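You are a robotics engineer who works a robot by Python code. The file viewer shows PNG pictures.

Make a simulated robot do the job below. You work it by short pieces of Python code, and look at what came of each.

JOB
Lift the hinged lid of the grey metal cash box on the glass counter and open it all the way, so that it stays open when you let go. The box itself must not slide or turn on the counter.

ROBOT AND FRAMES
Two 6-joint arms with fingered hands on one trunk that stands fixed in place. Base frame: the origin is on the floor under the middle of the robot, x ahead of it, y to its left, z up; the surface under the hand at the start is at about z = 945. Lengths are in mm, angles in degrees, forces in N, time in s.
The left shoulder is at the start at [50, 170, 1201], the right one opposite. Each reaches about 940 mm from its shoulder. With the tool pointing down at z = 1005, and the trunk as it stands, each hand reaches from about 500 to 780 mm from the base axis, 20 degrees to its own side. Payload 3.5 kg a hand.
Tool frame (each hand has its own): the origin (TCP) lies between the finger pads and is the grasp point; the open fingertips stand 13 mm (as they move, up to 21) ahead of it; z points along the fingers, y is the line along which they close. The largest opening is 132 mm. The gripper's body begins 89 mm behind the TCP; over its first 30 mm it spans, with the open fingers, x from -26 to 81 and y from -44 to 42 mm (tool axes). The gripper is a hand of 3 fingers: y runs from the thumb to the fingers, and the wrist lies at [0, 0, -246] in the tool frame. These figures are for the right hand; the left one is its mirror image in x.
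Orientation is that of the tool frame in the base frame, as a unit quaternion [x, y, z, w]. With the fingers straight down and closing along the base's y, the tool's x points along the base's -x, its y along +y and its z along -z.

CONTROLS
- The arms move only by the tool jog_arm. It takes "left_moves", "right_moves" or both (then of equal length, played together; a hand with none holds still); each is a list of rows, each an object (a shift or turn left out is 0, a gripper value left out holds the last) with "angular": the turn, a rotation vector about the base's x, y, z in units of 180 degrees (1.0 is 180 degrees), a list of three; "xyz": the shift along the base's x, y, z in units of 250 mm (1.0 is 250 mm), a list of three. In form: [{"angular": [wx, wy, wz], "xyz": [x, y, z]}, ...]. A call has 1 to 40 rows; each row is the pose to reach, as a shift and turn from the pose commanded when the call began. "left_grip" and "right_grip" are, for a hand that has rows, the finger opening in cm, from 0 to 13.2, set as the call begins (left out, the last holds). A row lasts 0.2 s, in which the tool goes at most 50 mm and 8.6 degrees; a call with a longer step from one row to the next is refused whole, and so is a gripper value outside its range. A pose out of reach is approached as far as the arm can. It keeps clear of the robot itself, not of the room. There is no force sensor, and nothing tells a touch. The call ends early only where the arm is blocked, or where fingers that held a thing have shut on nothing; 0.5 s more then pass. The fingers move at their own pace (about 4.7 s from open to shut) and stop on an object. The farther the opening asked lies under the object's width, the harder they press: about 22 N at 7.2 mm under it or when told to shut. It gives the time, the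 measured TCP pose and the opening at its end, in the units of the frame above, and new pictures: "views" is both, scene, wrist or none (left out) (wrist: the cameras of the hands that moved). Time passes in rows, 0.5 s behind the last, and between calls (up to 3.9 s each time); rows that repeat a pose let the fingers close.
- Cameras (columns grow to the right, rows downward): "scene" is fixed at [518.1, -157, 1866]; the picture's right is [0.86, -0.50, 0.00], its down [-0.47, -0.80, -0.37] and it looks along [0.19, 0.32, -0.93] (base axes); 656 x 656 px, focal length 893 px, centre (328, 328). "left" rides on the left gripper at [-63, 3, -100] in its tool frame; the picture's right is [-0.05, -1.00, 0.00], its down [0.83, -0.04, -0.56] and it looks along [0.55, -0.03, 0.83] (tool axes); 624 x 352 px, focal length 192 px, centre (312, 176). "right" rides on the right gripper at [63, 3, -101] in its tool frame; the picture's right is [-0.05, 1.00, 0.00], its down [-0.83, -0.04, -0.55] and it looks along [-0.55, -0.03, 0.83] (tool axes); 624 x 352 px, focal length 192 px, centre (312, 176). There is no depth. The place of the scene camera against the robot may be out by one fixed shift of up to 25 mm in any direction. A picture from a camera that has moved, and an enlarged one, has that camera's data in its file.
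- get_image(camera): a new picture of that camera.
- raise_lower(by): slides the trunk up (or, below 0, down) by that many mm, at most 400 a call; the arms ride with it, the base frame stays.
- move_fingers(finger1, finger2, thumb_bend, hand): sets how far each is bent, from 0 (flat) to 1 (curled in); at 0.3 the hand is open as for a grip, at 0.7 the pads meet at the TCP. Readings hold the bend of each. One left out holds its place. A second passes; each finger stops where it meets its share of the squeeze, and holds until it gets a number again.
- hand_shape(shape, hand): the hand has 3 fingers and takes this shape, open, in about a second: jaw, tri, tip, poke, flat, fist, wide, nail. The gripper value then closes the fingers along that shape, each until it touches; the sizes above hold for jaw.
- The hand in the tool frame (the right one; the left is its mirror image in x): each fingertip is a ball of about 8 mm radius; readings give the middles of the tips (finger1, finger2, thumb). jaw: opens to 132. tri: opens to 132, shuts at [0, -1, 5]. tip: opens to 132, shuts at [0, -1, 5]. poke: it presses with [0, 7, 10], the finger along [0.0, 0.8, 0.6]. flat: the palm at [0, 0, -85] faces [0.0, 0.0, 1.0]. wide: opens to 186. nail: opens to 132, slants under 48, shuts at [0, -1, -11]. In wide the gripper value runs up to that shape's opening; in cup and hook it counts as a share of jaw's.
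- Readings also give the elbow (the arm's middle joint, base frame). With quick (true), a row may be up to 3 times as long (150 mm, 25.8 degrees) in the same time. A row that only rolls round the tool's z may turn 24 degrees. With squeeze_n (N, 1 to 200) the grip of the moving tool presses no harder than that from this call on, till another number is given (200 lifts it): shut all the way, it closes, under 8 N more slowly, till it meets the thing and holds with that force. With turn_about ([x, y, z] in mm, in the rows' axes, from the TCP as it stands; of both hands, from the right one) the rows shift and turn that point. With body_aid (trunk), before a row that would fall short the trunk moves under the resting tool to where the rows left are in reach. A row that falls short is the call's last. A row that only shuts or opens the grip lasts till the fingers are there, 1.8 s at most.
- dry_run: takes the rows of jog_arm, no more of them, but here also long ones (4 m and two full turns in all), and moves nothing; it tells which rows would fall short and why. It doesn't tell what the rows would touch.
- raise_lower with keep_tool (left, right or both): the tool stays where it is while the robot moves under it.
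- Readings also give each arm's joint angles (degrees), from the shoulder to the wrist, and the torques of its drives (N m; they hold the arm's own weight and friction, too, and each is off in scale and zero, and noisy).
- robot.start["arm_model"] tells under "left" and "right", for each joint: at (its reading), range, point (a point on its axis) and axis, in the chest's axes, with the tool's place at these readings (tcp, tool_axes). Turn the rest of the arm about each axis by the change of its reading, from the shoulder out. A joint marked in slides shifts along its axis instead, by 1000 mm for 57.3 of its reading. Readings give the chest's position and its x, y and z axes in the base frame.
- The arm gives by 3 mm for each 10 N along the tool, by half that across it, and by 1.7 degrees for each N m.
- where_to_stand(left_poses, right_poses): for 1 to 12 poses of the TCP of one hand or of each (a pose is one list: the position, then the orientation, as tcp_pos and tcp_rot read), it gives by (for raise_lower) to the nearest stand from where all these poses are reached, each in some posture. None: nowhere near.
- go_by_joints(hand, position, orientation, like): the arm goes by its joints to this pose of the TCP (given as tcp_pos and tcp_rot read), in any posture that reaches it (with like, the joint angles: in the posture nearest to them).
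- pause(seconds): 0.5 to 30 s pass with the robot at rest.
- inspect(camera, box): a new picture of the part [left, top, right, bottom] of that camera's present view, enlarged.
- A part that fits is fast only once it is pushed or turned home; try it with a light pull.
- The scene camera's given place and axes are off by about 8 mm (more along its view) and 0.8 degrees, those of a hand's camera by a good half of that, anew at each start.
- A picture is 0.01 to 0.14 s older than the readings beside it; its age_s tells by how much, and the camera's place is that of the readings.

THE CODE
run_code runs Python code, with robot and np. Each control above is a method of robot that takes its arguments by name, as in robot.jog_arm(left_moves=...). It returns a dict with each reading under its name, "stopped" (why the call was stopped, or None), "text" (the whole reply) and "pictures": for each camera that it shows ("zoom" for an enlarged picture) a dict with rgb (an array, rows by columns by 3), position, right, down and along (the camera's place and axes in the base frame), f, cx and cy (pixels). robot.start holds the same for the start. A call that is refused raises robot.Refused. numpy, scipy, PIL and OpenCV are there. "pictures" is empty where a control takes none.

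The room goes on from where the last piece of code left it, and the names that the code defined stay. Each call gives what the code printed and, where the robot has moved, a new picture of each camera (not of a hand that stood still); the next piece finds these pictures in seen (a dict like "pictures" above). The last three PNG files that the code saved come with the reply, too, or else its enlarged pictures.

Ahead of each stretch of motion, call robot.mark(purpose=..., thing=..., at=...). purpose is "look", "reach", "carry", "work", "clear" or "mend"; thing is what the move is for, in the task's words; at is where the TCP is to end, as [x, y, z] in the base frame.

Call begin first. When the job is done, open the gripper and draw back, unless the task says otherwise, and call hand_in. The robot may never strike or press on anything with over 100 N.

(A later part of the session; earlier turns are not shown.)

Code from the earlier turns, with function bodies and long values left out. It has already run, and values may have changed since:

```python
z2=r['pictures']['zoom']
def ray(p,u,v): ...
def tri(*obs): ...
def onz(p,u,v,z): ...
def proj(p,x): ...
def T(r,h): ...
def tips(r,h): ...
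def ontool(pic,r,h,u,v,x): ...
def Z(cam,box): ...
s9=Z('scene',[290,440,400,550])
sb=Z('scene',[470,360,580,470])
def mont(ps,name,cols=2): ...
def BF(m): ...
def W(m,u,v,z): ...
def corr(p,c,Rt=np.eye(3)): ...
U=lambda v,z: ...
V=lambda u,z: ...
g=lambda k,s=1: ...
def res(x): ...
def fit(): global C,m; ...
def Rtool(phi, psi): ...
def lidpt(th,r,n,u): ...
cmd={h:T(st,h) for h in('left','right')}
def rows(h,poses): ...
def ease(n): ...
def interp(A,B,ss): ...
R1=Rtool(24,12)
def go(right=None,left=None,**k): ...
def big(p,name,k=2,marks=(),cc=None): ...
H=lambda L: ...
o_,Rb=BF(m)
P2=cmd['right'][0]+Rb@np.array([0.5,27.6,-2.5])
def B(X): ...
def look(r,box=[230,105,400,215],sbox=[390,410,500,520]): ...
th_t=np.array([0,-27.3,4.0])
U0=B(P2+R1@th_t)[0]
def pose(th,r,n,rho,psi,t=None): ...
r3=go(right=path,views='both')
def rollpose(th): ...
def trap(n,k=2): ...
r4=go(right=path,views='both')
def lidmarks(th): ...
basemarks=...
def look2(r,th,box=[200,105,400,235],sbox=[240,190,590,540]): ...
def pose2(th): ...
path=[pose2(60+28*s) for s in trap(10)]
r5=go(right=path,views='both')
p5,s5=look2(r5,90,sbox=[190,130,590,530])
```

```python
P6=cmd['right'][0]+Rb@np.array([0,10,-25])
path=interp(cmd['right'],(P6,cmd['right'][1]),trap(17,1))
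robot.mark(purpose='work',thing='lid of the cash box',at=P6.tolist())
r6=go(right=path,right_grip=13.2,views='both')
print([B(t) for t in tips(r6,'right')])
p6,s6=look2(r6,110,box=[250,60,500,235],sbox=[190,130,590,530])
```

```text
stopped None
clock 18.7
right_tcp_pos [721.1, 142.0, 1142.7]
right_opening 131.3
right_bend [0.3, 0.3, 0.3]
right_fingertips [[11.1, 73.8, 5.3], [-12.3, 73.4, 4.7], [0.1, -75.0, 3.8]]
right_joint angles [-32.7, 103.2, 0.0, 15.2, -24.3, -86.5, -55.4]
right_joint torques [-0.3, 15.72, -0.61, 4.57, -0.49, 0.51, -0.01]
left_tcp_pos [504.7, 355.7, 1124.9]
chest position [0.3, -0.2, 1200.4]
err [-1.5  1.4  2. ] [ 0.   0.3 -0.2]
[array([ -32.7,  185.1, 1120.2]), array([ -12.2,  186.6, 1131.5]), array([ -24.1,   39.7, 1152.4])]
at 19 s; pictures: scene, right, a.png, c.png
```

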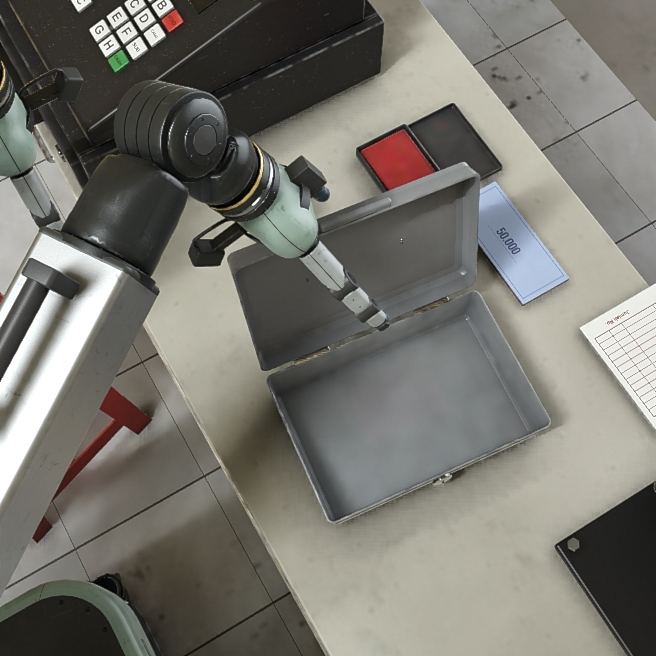

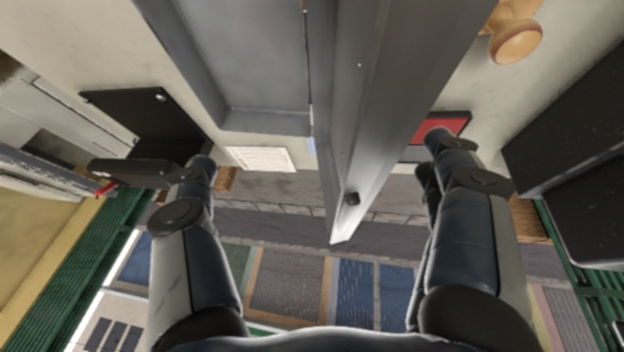

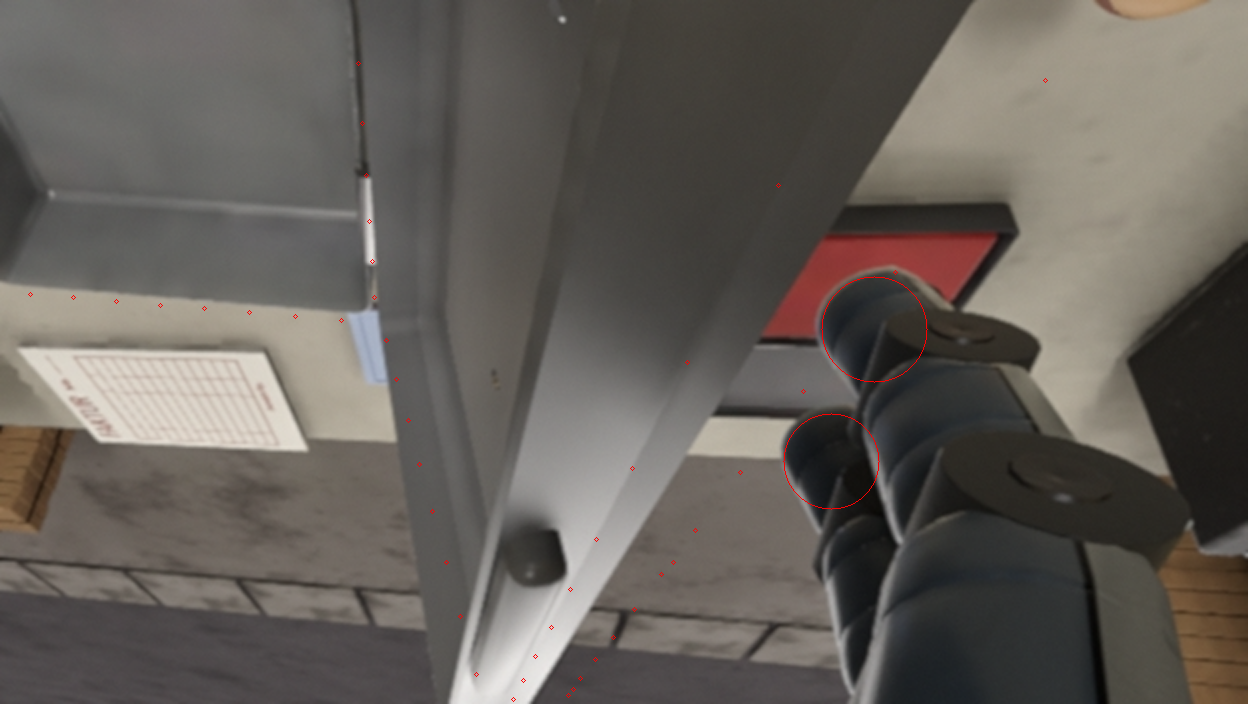

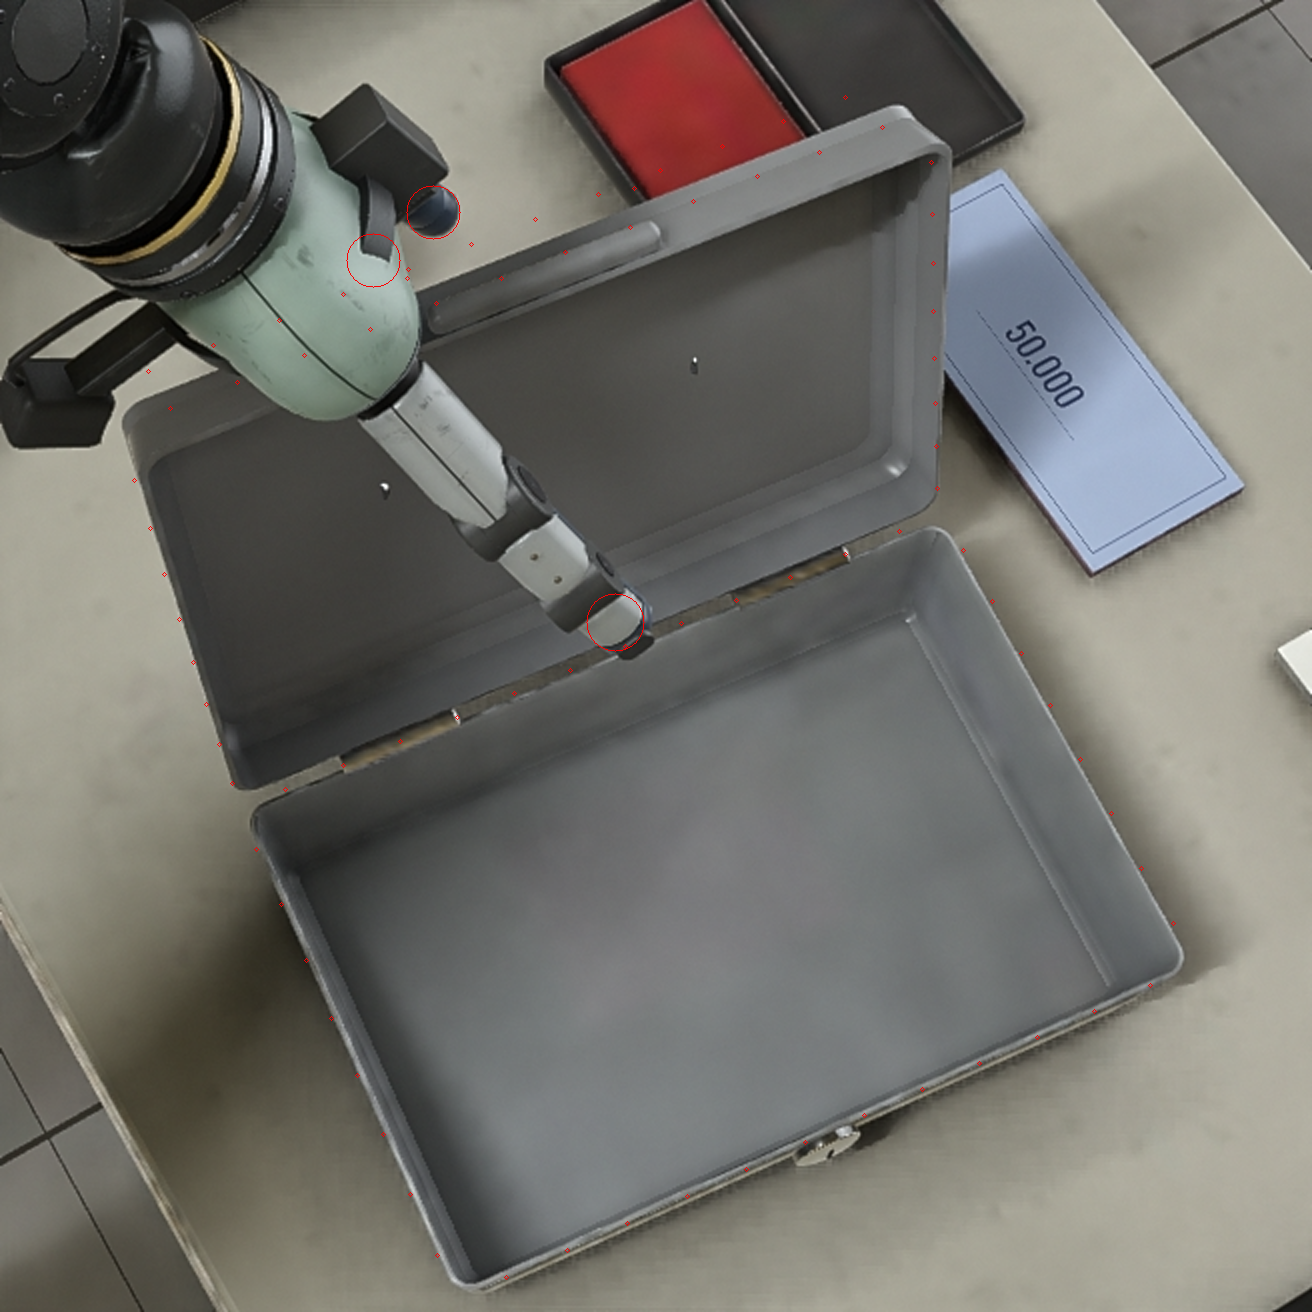

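```python
def inlid(X,th):
    b=B(X);t=np.radians(th);dv,dz=b[1]-m['hv'],b[2]-m['hz']
    return np.array([b[0],-dv*np.cos(t)+dz*np.sin(t),dv*np.sin(t)+dz*np.cos(t)])
def lidangle(s,uv):
    q=corr(s,C[0]);ts=np.arange(50,140,.1)
    e=[np.linalg.norm(proj(q,lidpt(t,176,7,35))-uv) for t in ts];return ts[np.argmin(e)],min(e)
print(lidangle(s5,(718/2,320/2)),lidangle(s6,(661/2,231/2)))
p,R=T(r6,'right')
for t in [(63,3,-101),(81,3,-89),(50,3,-89),(28,0,-85),(0,0,-85),(12,74,5),(12,70,-22),(0,-75,4)]: print(t,inlid(p+R@np.array(t),105))
A=cmd['right'];R7=Rtool(90,10);P7=np.array([600,20,1235.])
ss=ease(12);ctrl=A[0]+np.array([-45,20,110])
rot=interp(A,(P7,R7),ss)
out=[((1-s)**2*A[0]+2*s*(1-s)*ctrl+s*s*P7,Rr) for s,(_,Rr) in zip(ss,rot)]
for pp,Rr in out: print(pp,inlid(pp+Rr@[12,74,5],105),inlid(pp+Rr@[81,3,-89],105))
print(robot.dry_run(right_moves=rows('right',out))['text'])
```

```text
(np.float64(92.6000000000006), np.float64(0.582740405848022)) (np.float64(104.10000000000076), np.float64(0.7664161105784396))
(63, 3, -101) [-128.2  206.6  -12.4]
(81, 3, -89) [-138.6  187.7  -10.7]
(50, 3, -89) [-111.1  202.   -12. ]
(28, 0, -85) [-89.8 208.4 -15.7]
(0, 0, -85) [-65.  221.3 -16.9]
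(12, 74, 5) [-33.6 142.8  64.2]
(12, 70, -22) [-46.2 166.3  58.2]
(0, -75, 4) [-23.9 136.2 -84.8]
[ 720.9  141.4 1144.9] [-34.1 145.   63. ] [-138.8  189.6  -12.4]
[ 715.8  142.7 1156.3] [-39.5 157.   60.8] [-143.2  202.7  -15.3]
[ 707.8  143.  1172. ] [-47.9 173.3  56.1] [-150.1  220.5  -21.2]
[ 697.1  140.2 1189.2] [-58.6 190.6  47.8] [-158.8  239.6  -30.9]
[ 684.2  133.  1205.6] [-71.1 206.1  35.1] [-169.   257.1  -45.2]
[ 669.5  120.5 1219.2] [-84.7 217.6  17.9] [-180.1  270.5  -64.2]
[ 653.8  103.1 1229. ] [-98.7 224.   -3.2] [-191.4  278.8  -87.1]
[ 638.1   82.1 1234.7] [-112.2  225.6  -26.6] [-202.4  282.  -112.2]
[ 623.5   60.  1236.8] [-124.4  223.2  -50.2] [-212.3  280.9 -137.3]
[ 611.3   40.  1236.6] [-134.3  218.8  -70.9] [-220.3  277.5 -159.2]
[ 603.    25.5 1235.6] [-141.   214.7  -85.5] [-225.7  274.  -174.7]
[ 600.   20. 1235.] [-143.4  213.   -91. ] [-227.7  272.5 -180.5]
every row is in reach
right fingertips at the last pose, as now bent (base frame): [[596.0, 95.0, 1229.0], [620.0, 92.0, 1233.0], [592.0, -54.0, 1232.0]]
at 19 s; pictures: scene
```

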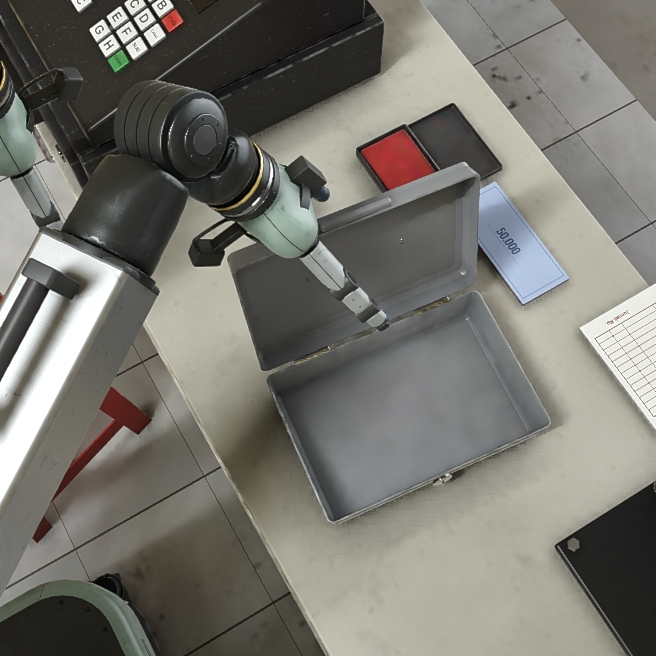

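```python
robot.mark(purpose='clear',thing='lid of the cash box',at=P7.tolist())
r7=go(right=out,views='both')
s7=Z('scene',[190,130,590,530]);big(s7,'c.png',2)
e1=Z('scene',[290,440,400,550]);e2=Z('scene',[390,410,510,530]);e3=Z('scene',[470,360,580,470])
mont([s9,z2,sb,e1,e2,e3],'m1.png',3)
```

```text
stopped None
clock 21.5
right_tcp_pos [602.2, 20.8, 1235.1]
right_opening 131.3
right_bend [0.3, 0.3, 0.3]
right_fingertips [[11.1, 73.8, 5.3], [-12.3, 73.4, 4.7], [0.1, -75.0, 3.8]]
right_joint angles [-20.9, 117.0, 0.0, 10.9, -4.8, -107.9, -64.8]
right_joint torques [0.15, 12.92, -0.28, 9.61, -0.09, 0.06, -0.07]
left_tcp_pos [504.7, 355.5, 1125.0]
chest position [0.3, -0.4, 1200.4]
err [2.2 0.8 0.1] [0.1 0.  0.3]
at 22 s; pictures: scene, right, c.png, m1.png
```

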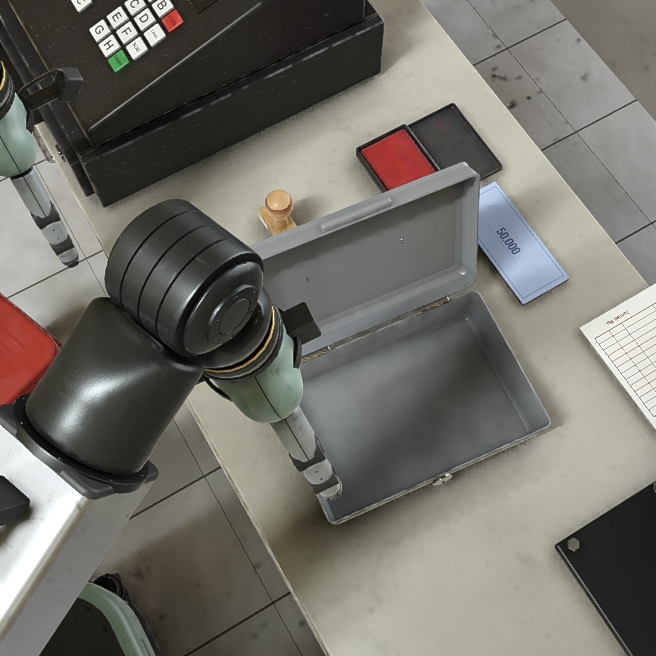

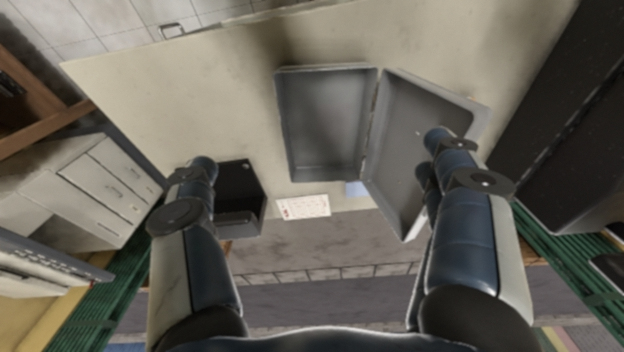

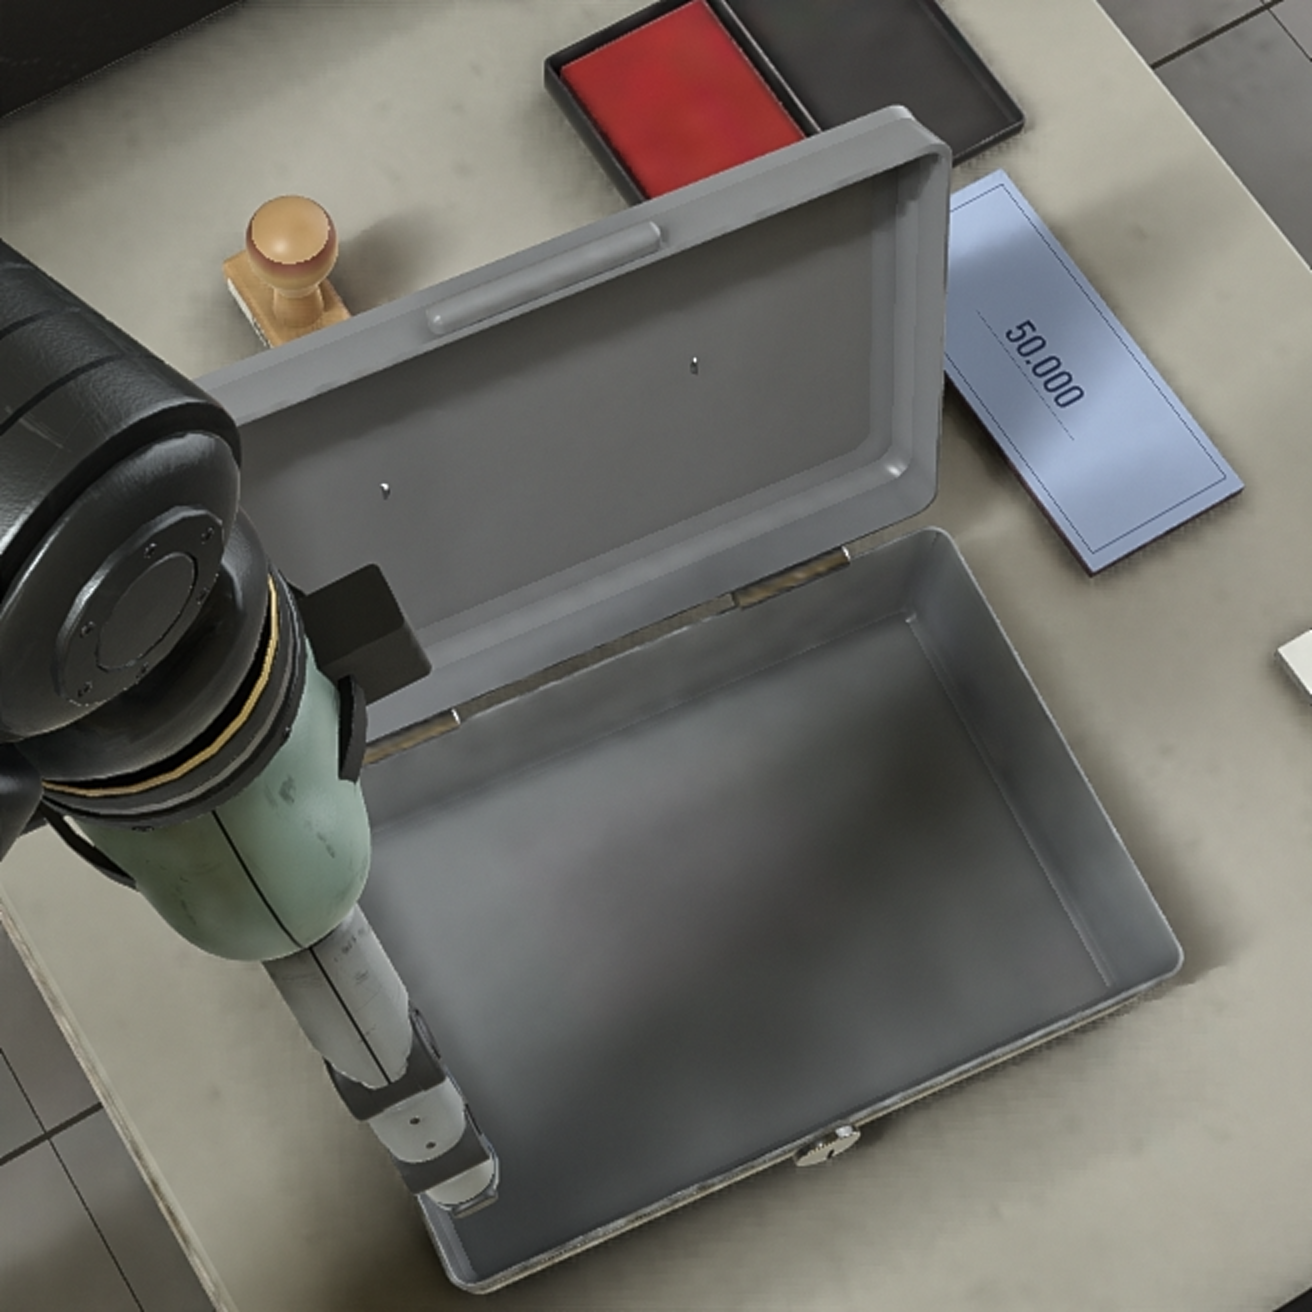

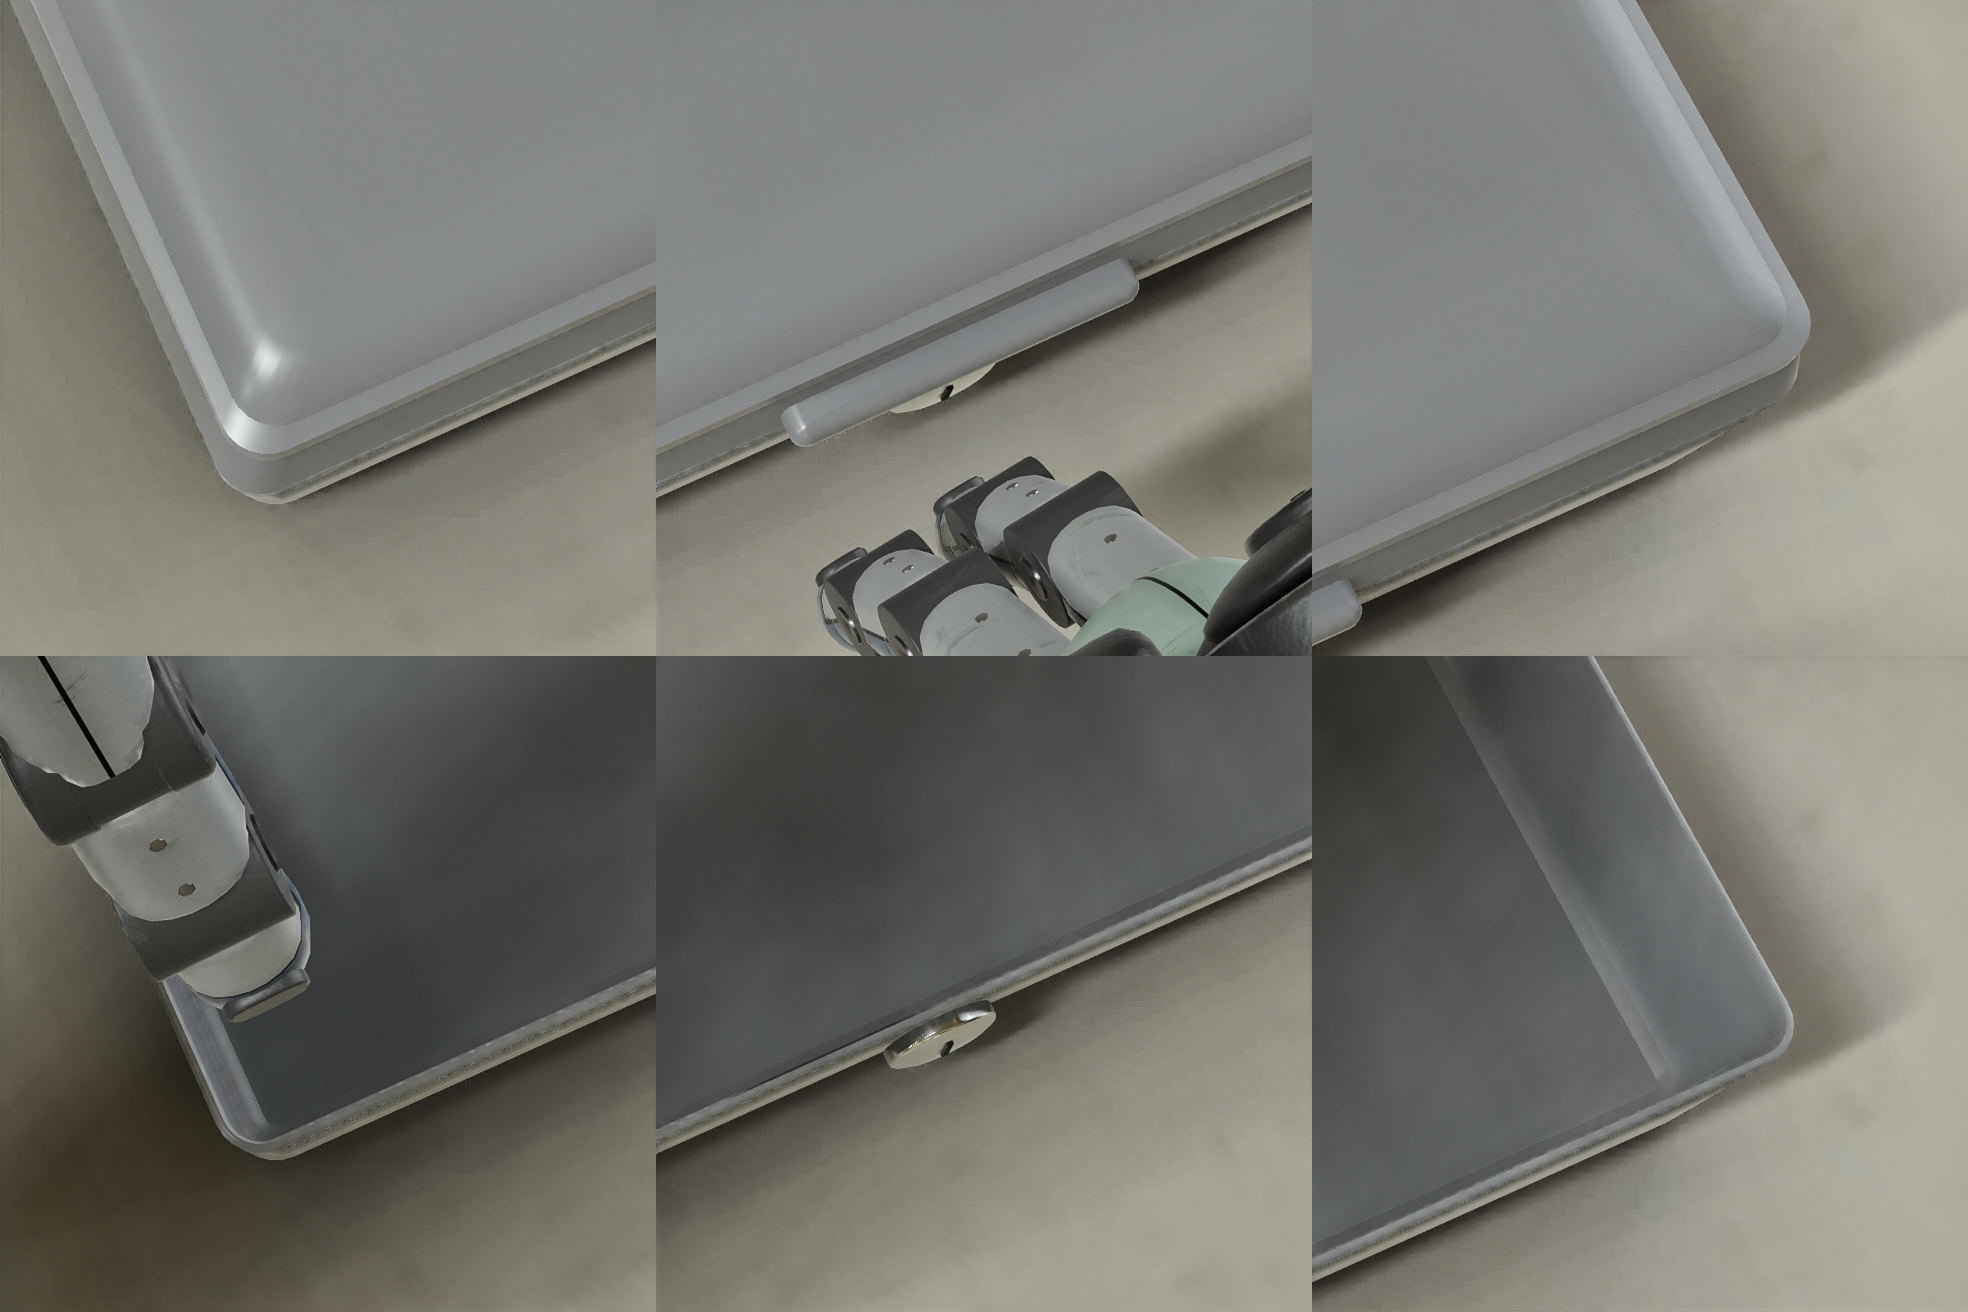

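Request:
hand_in()

```text
Handed in.
```

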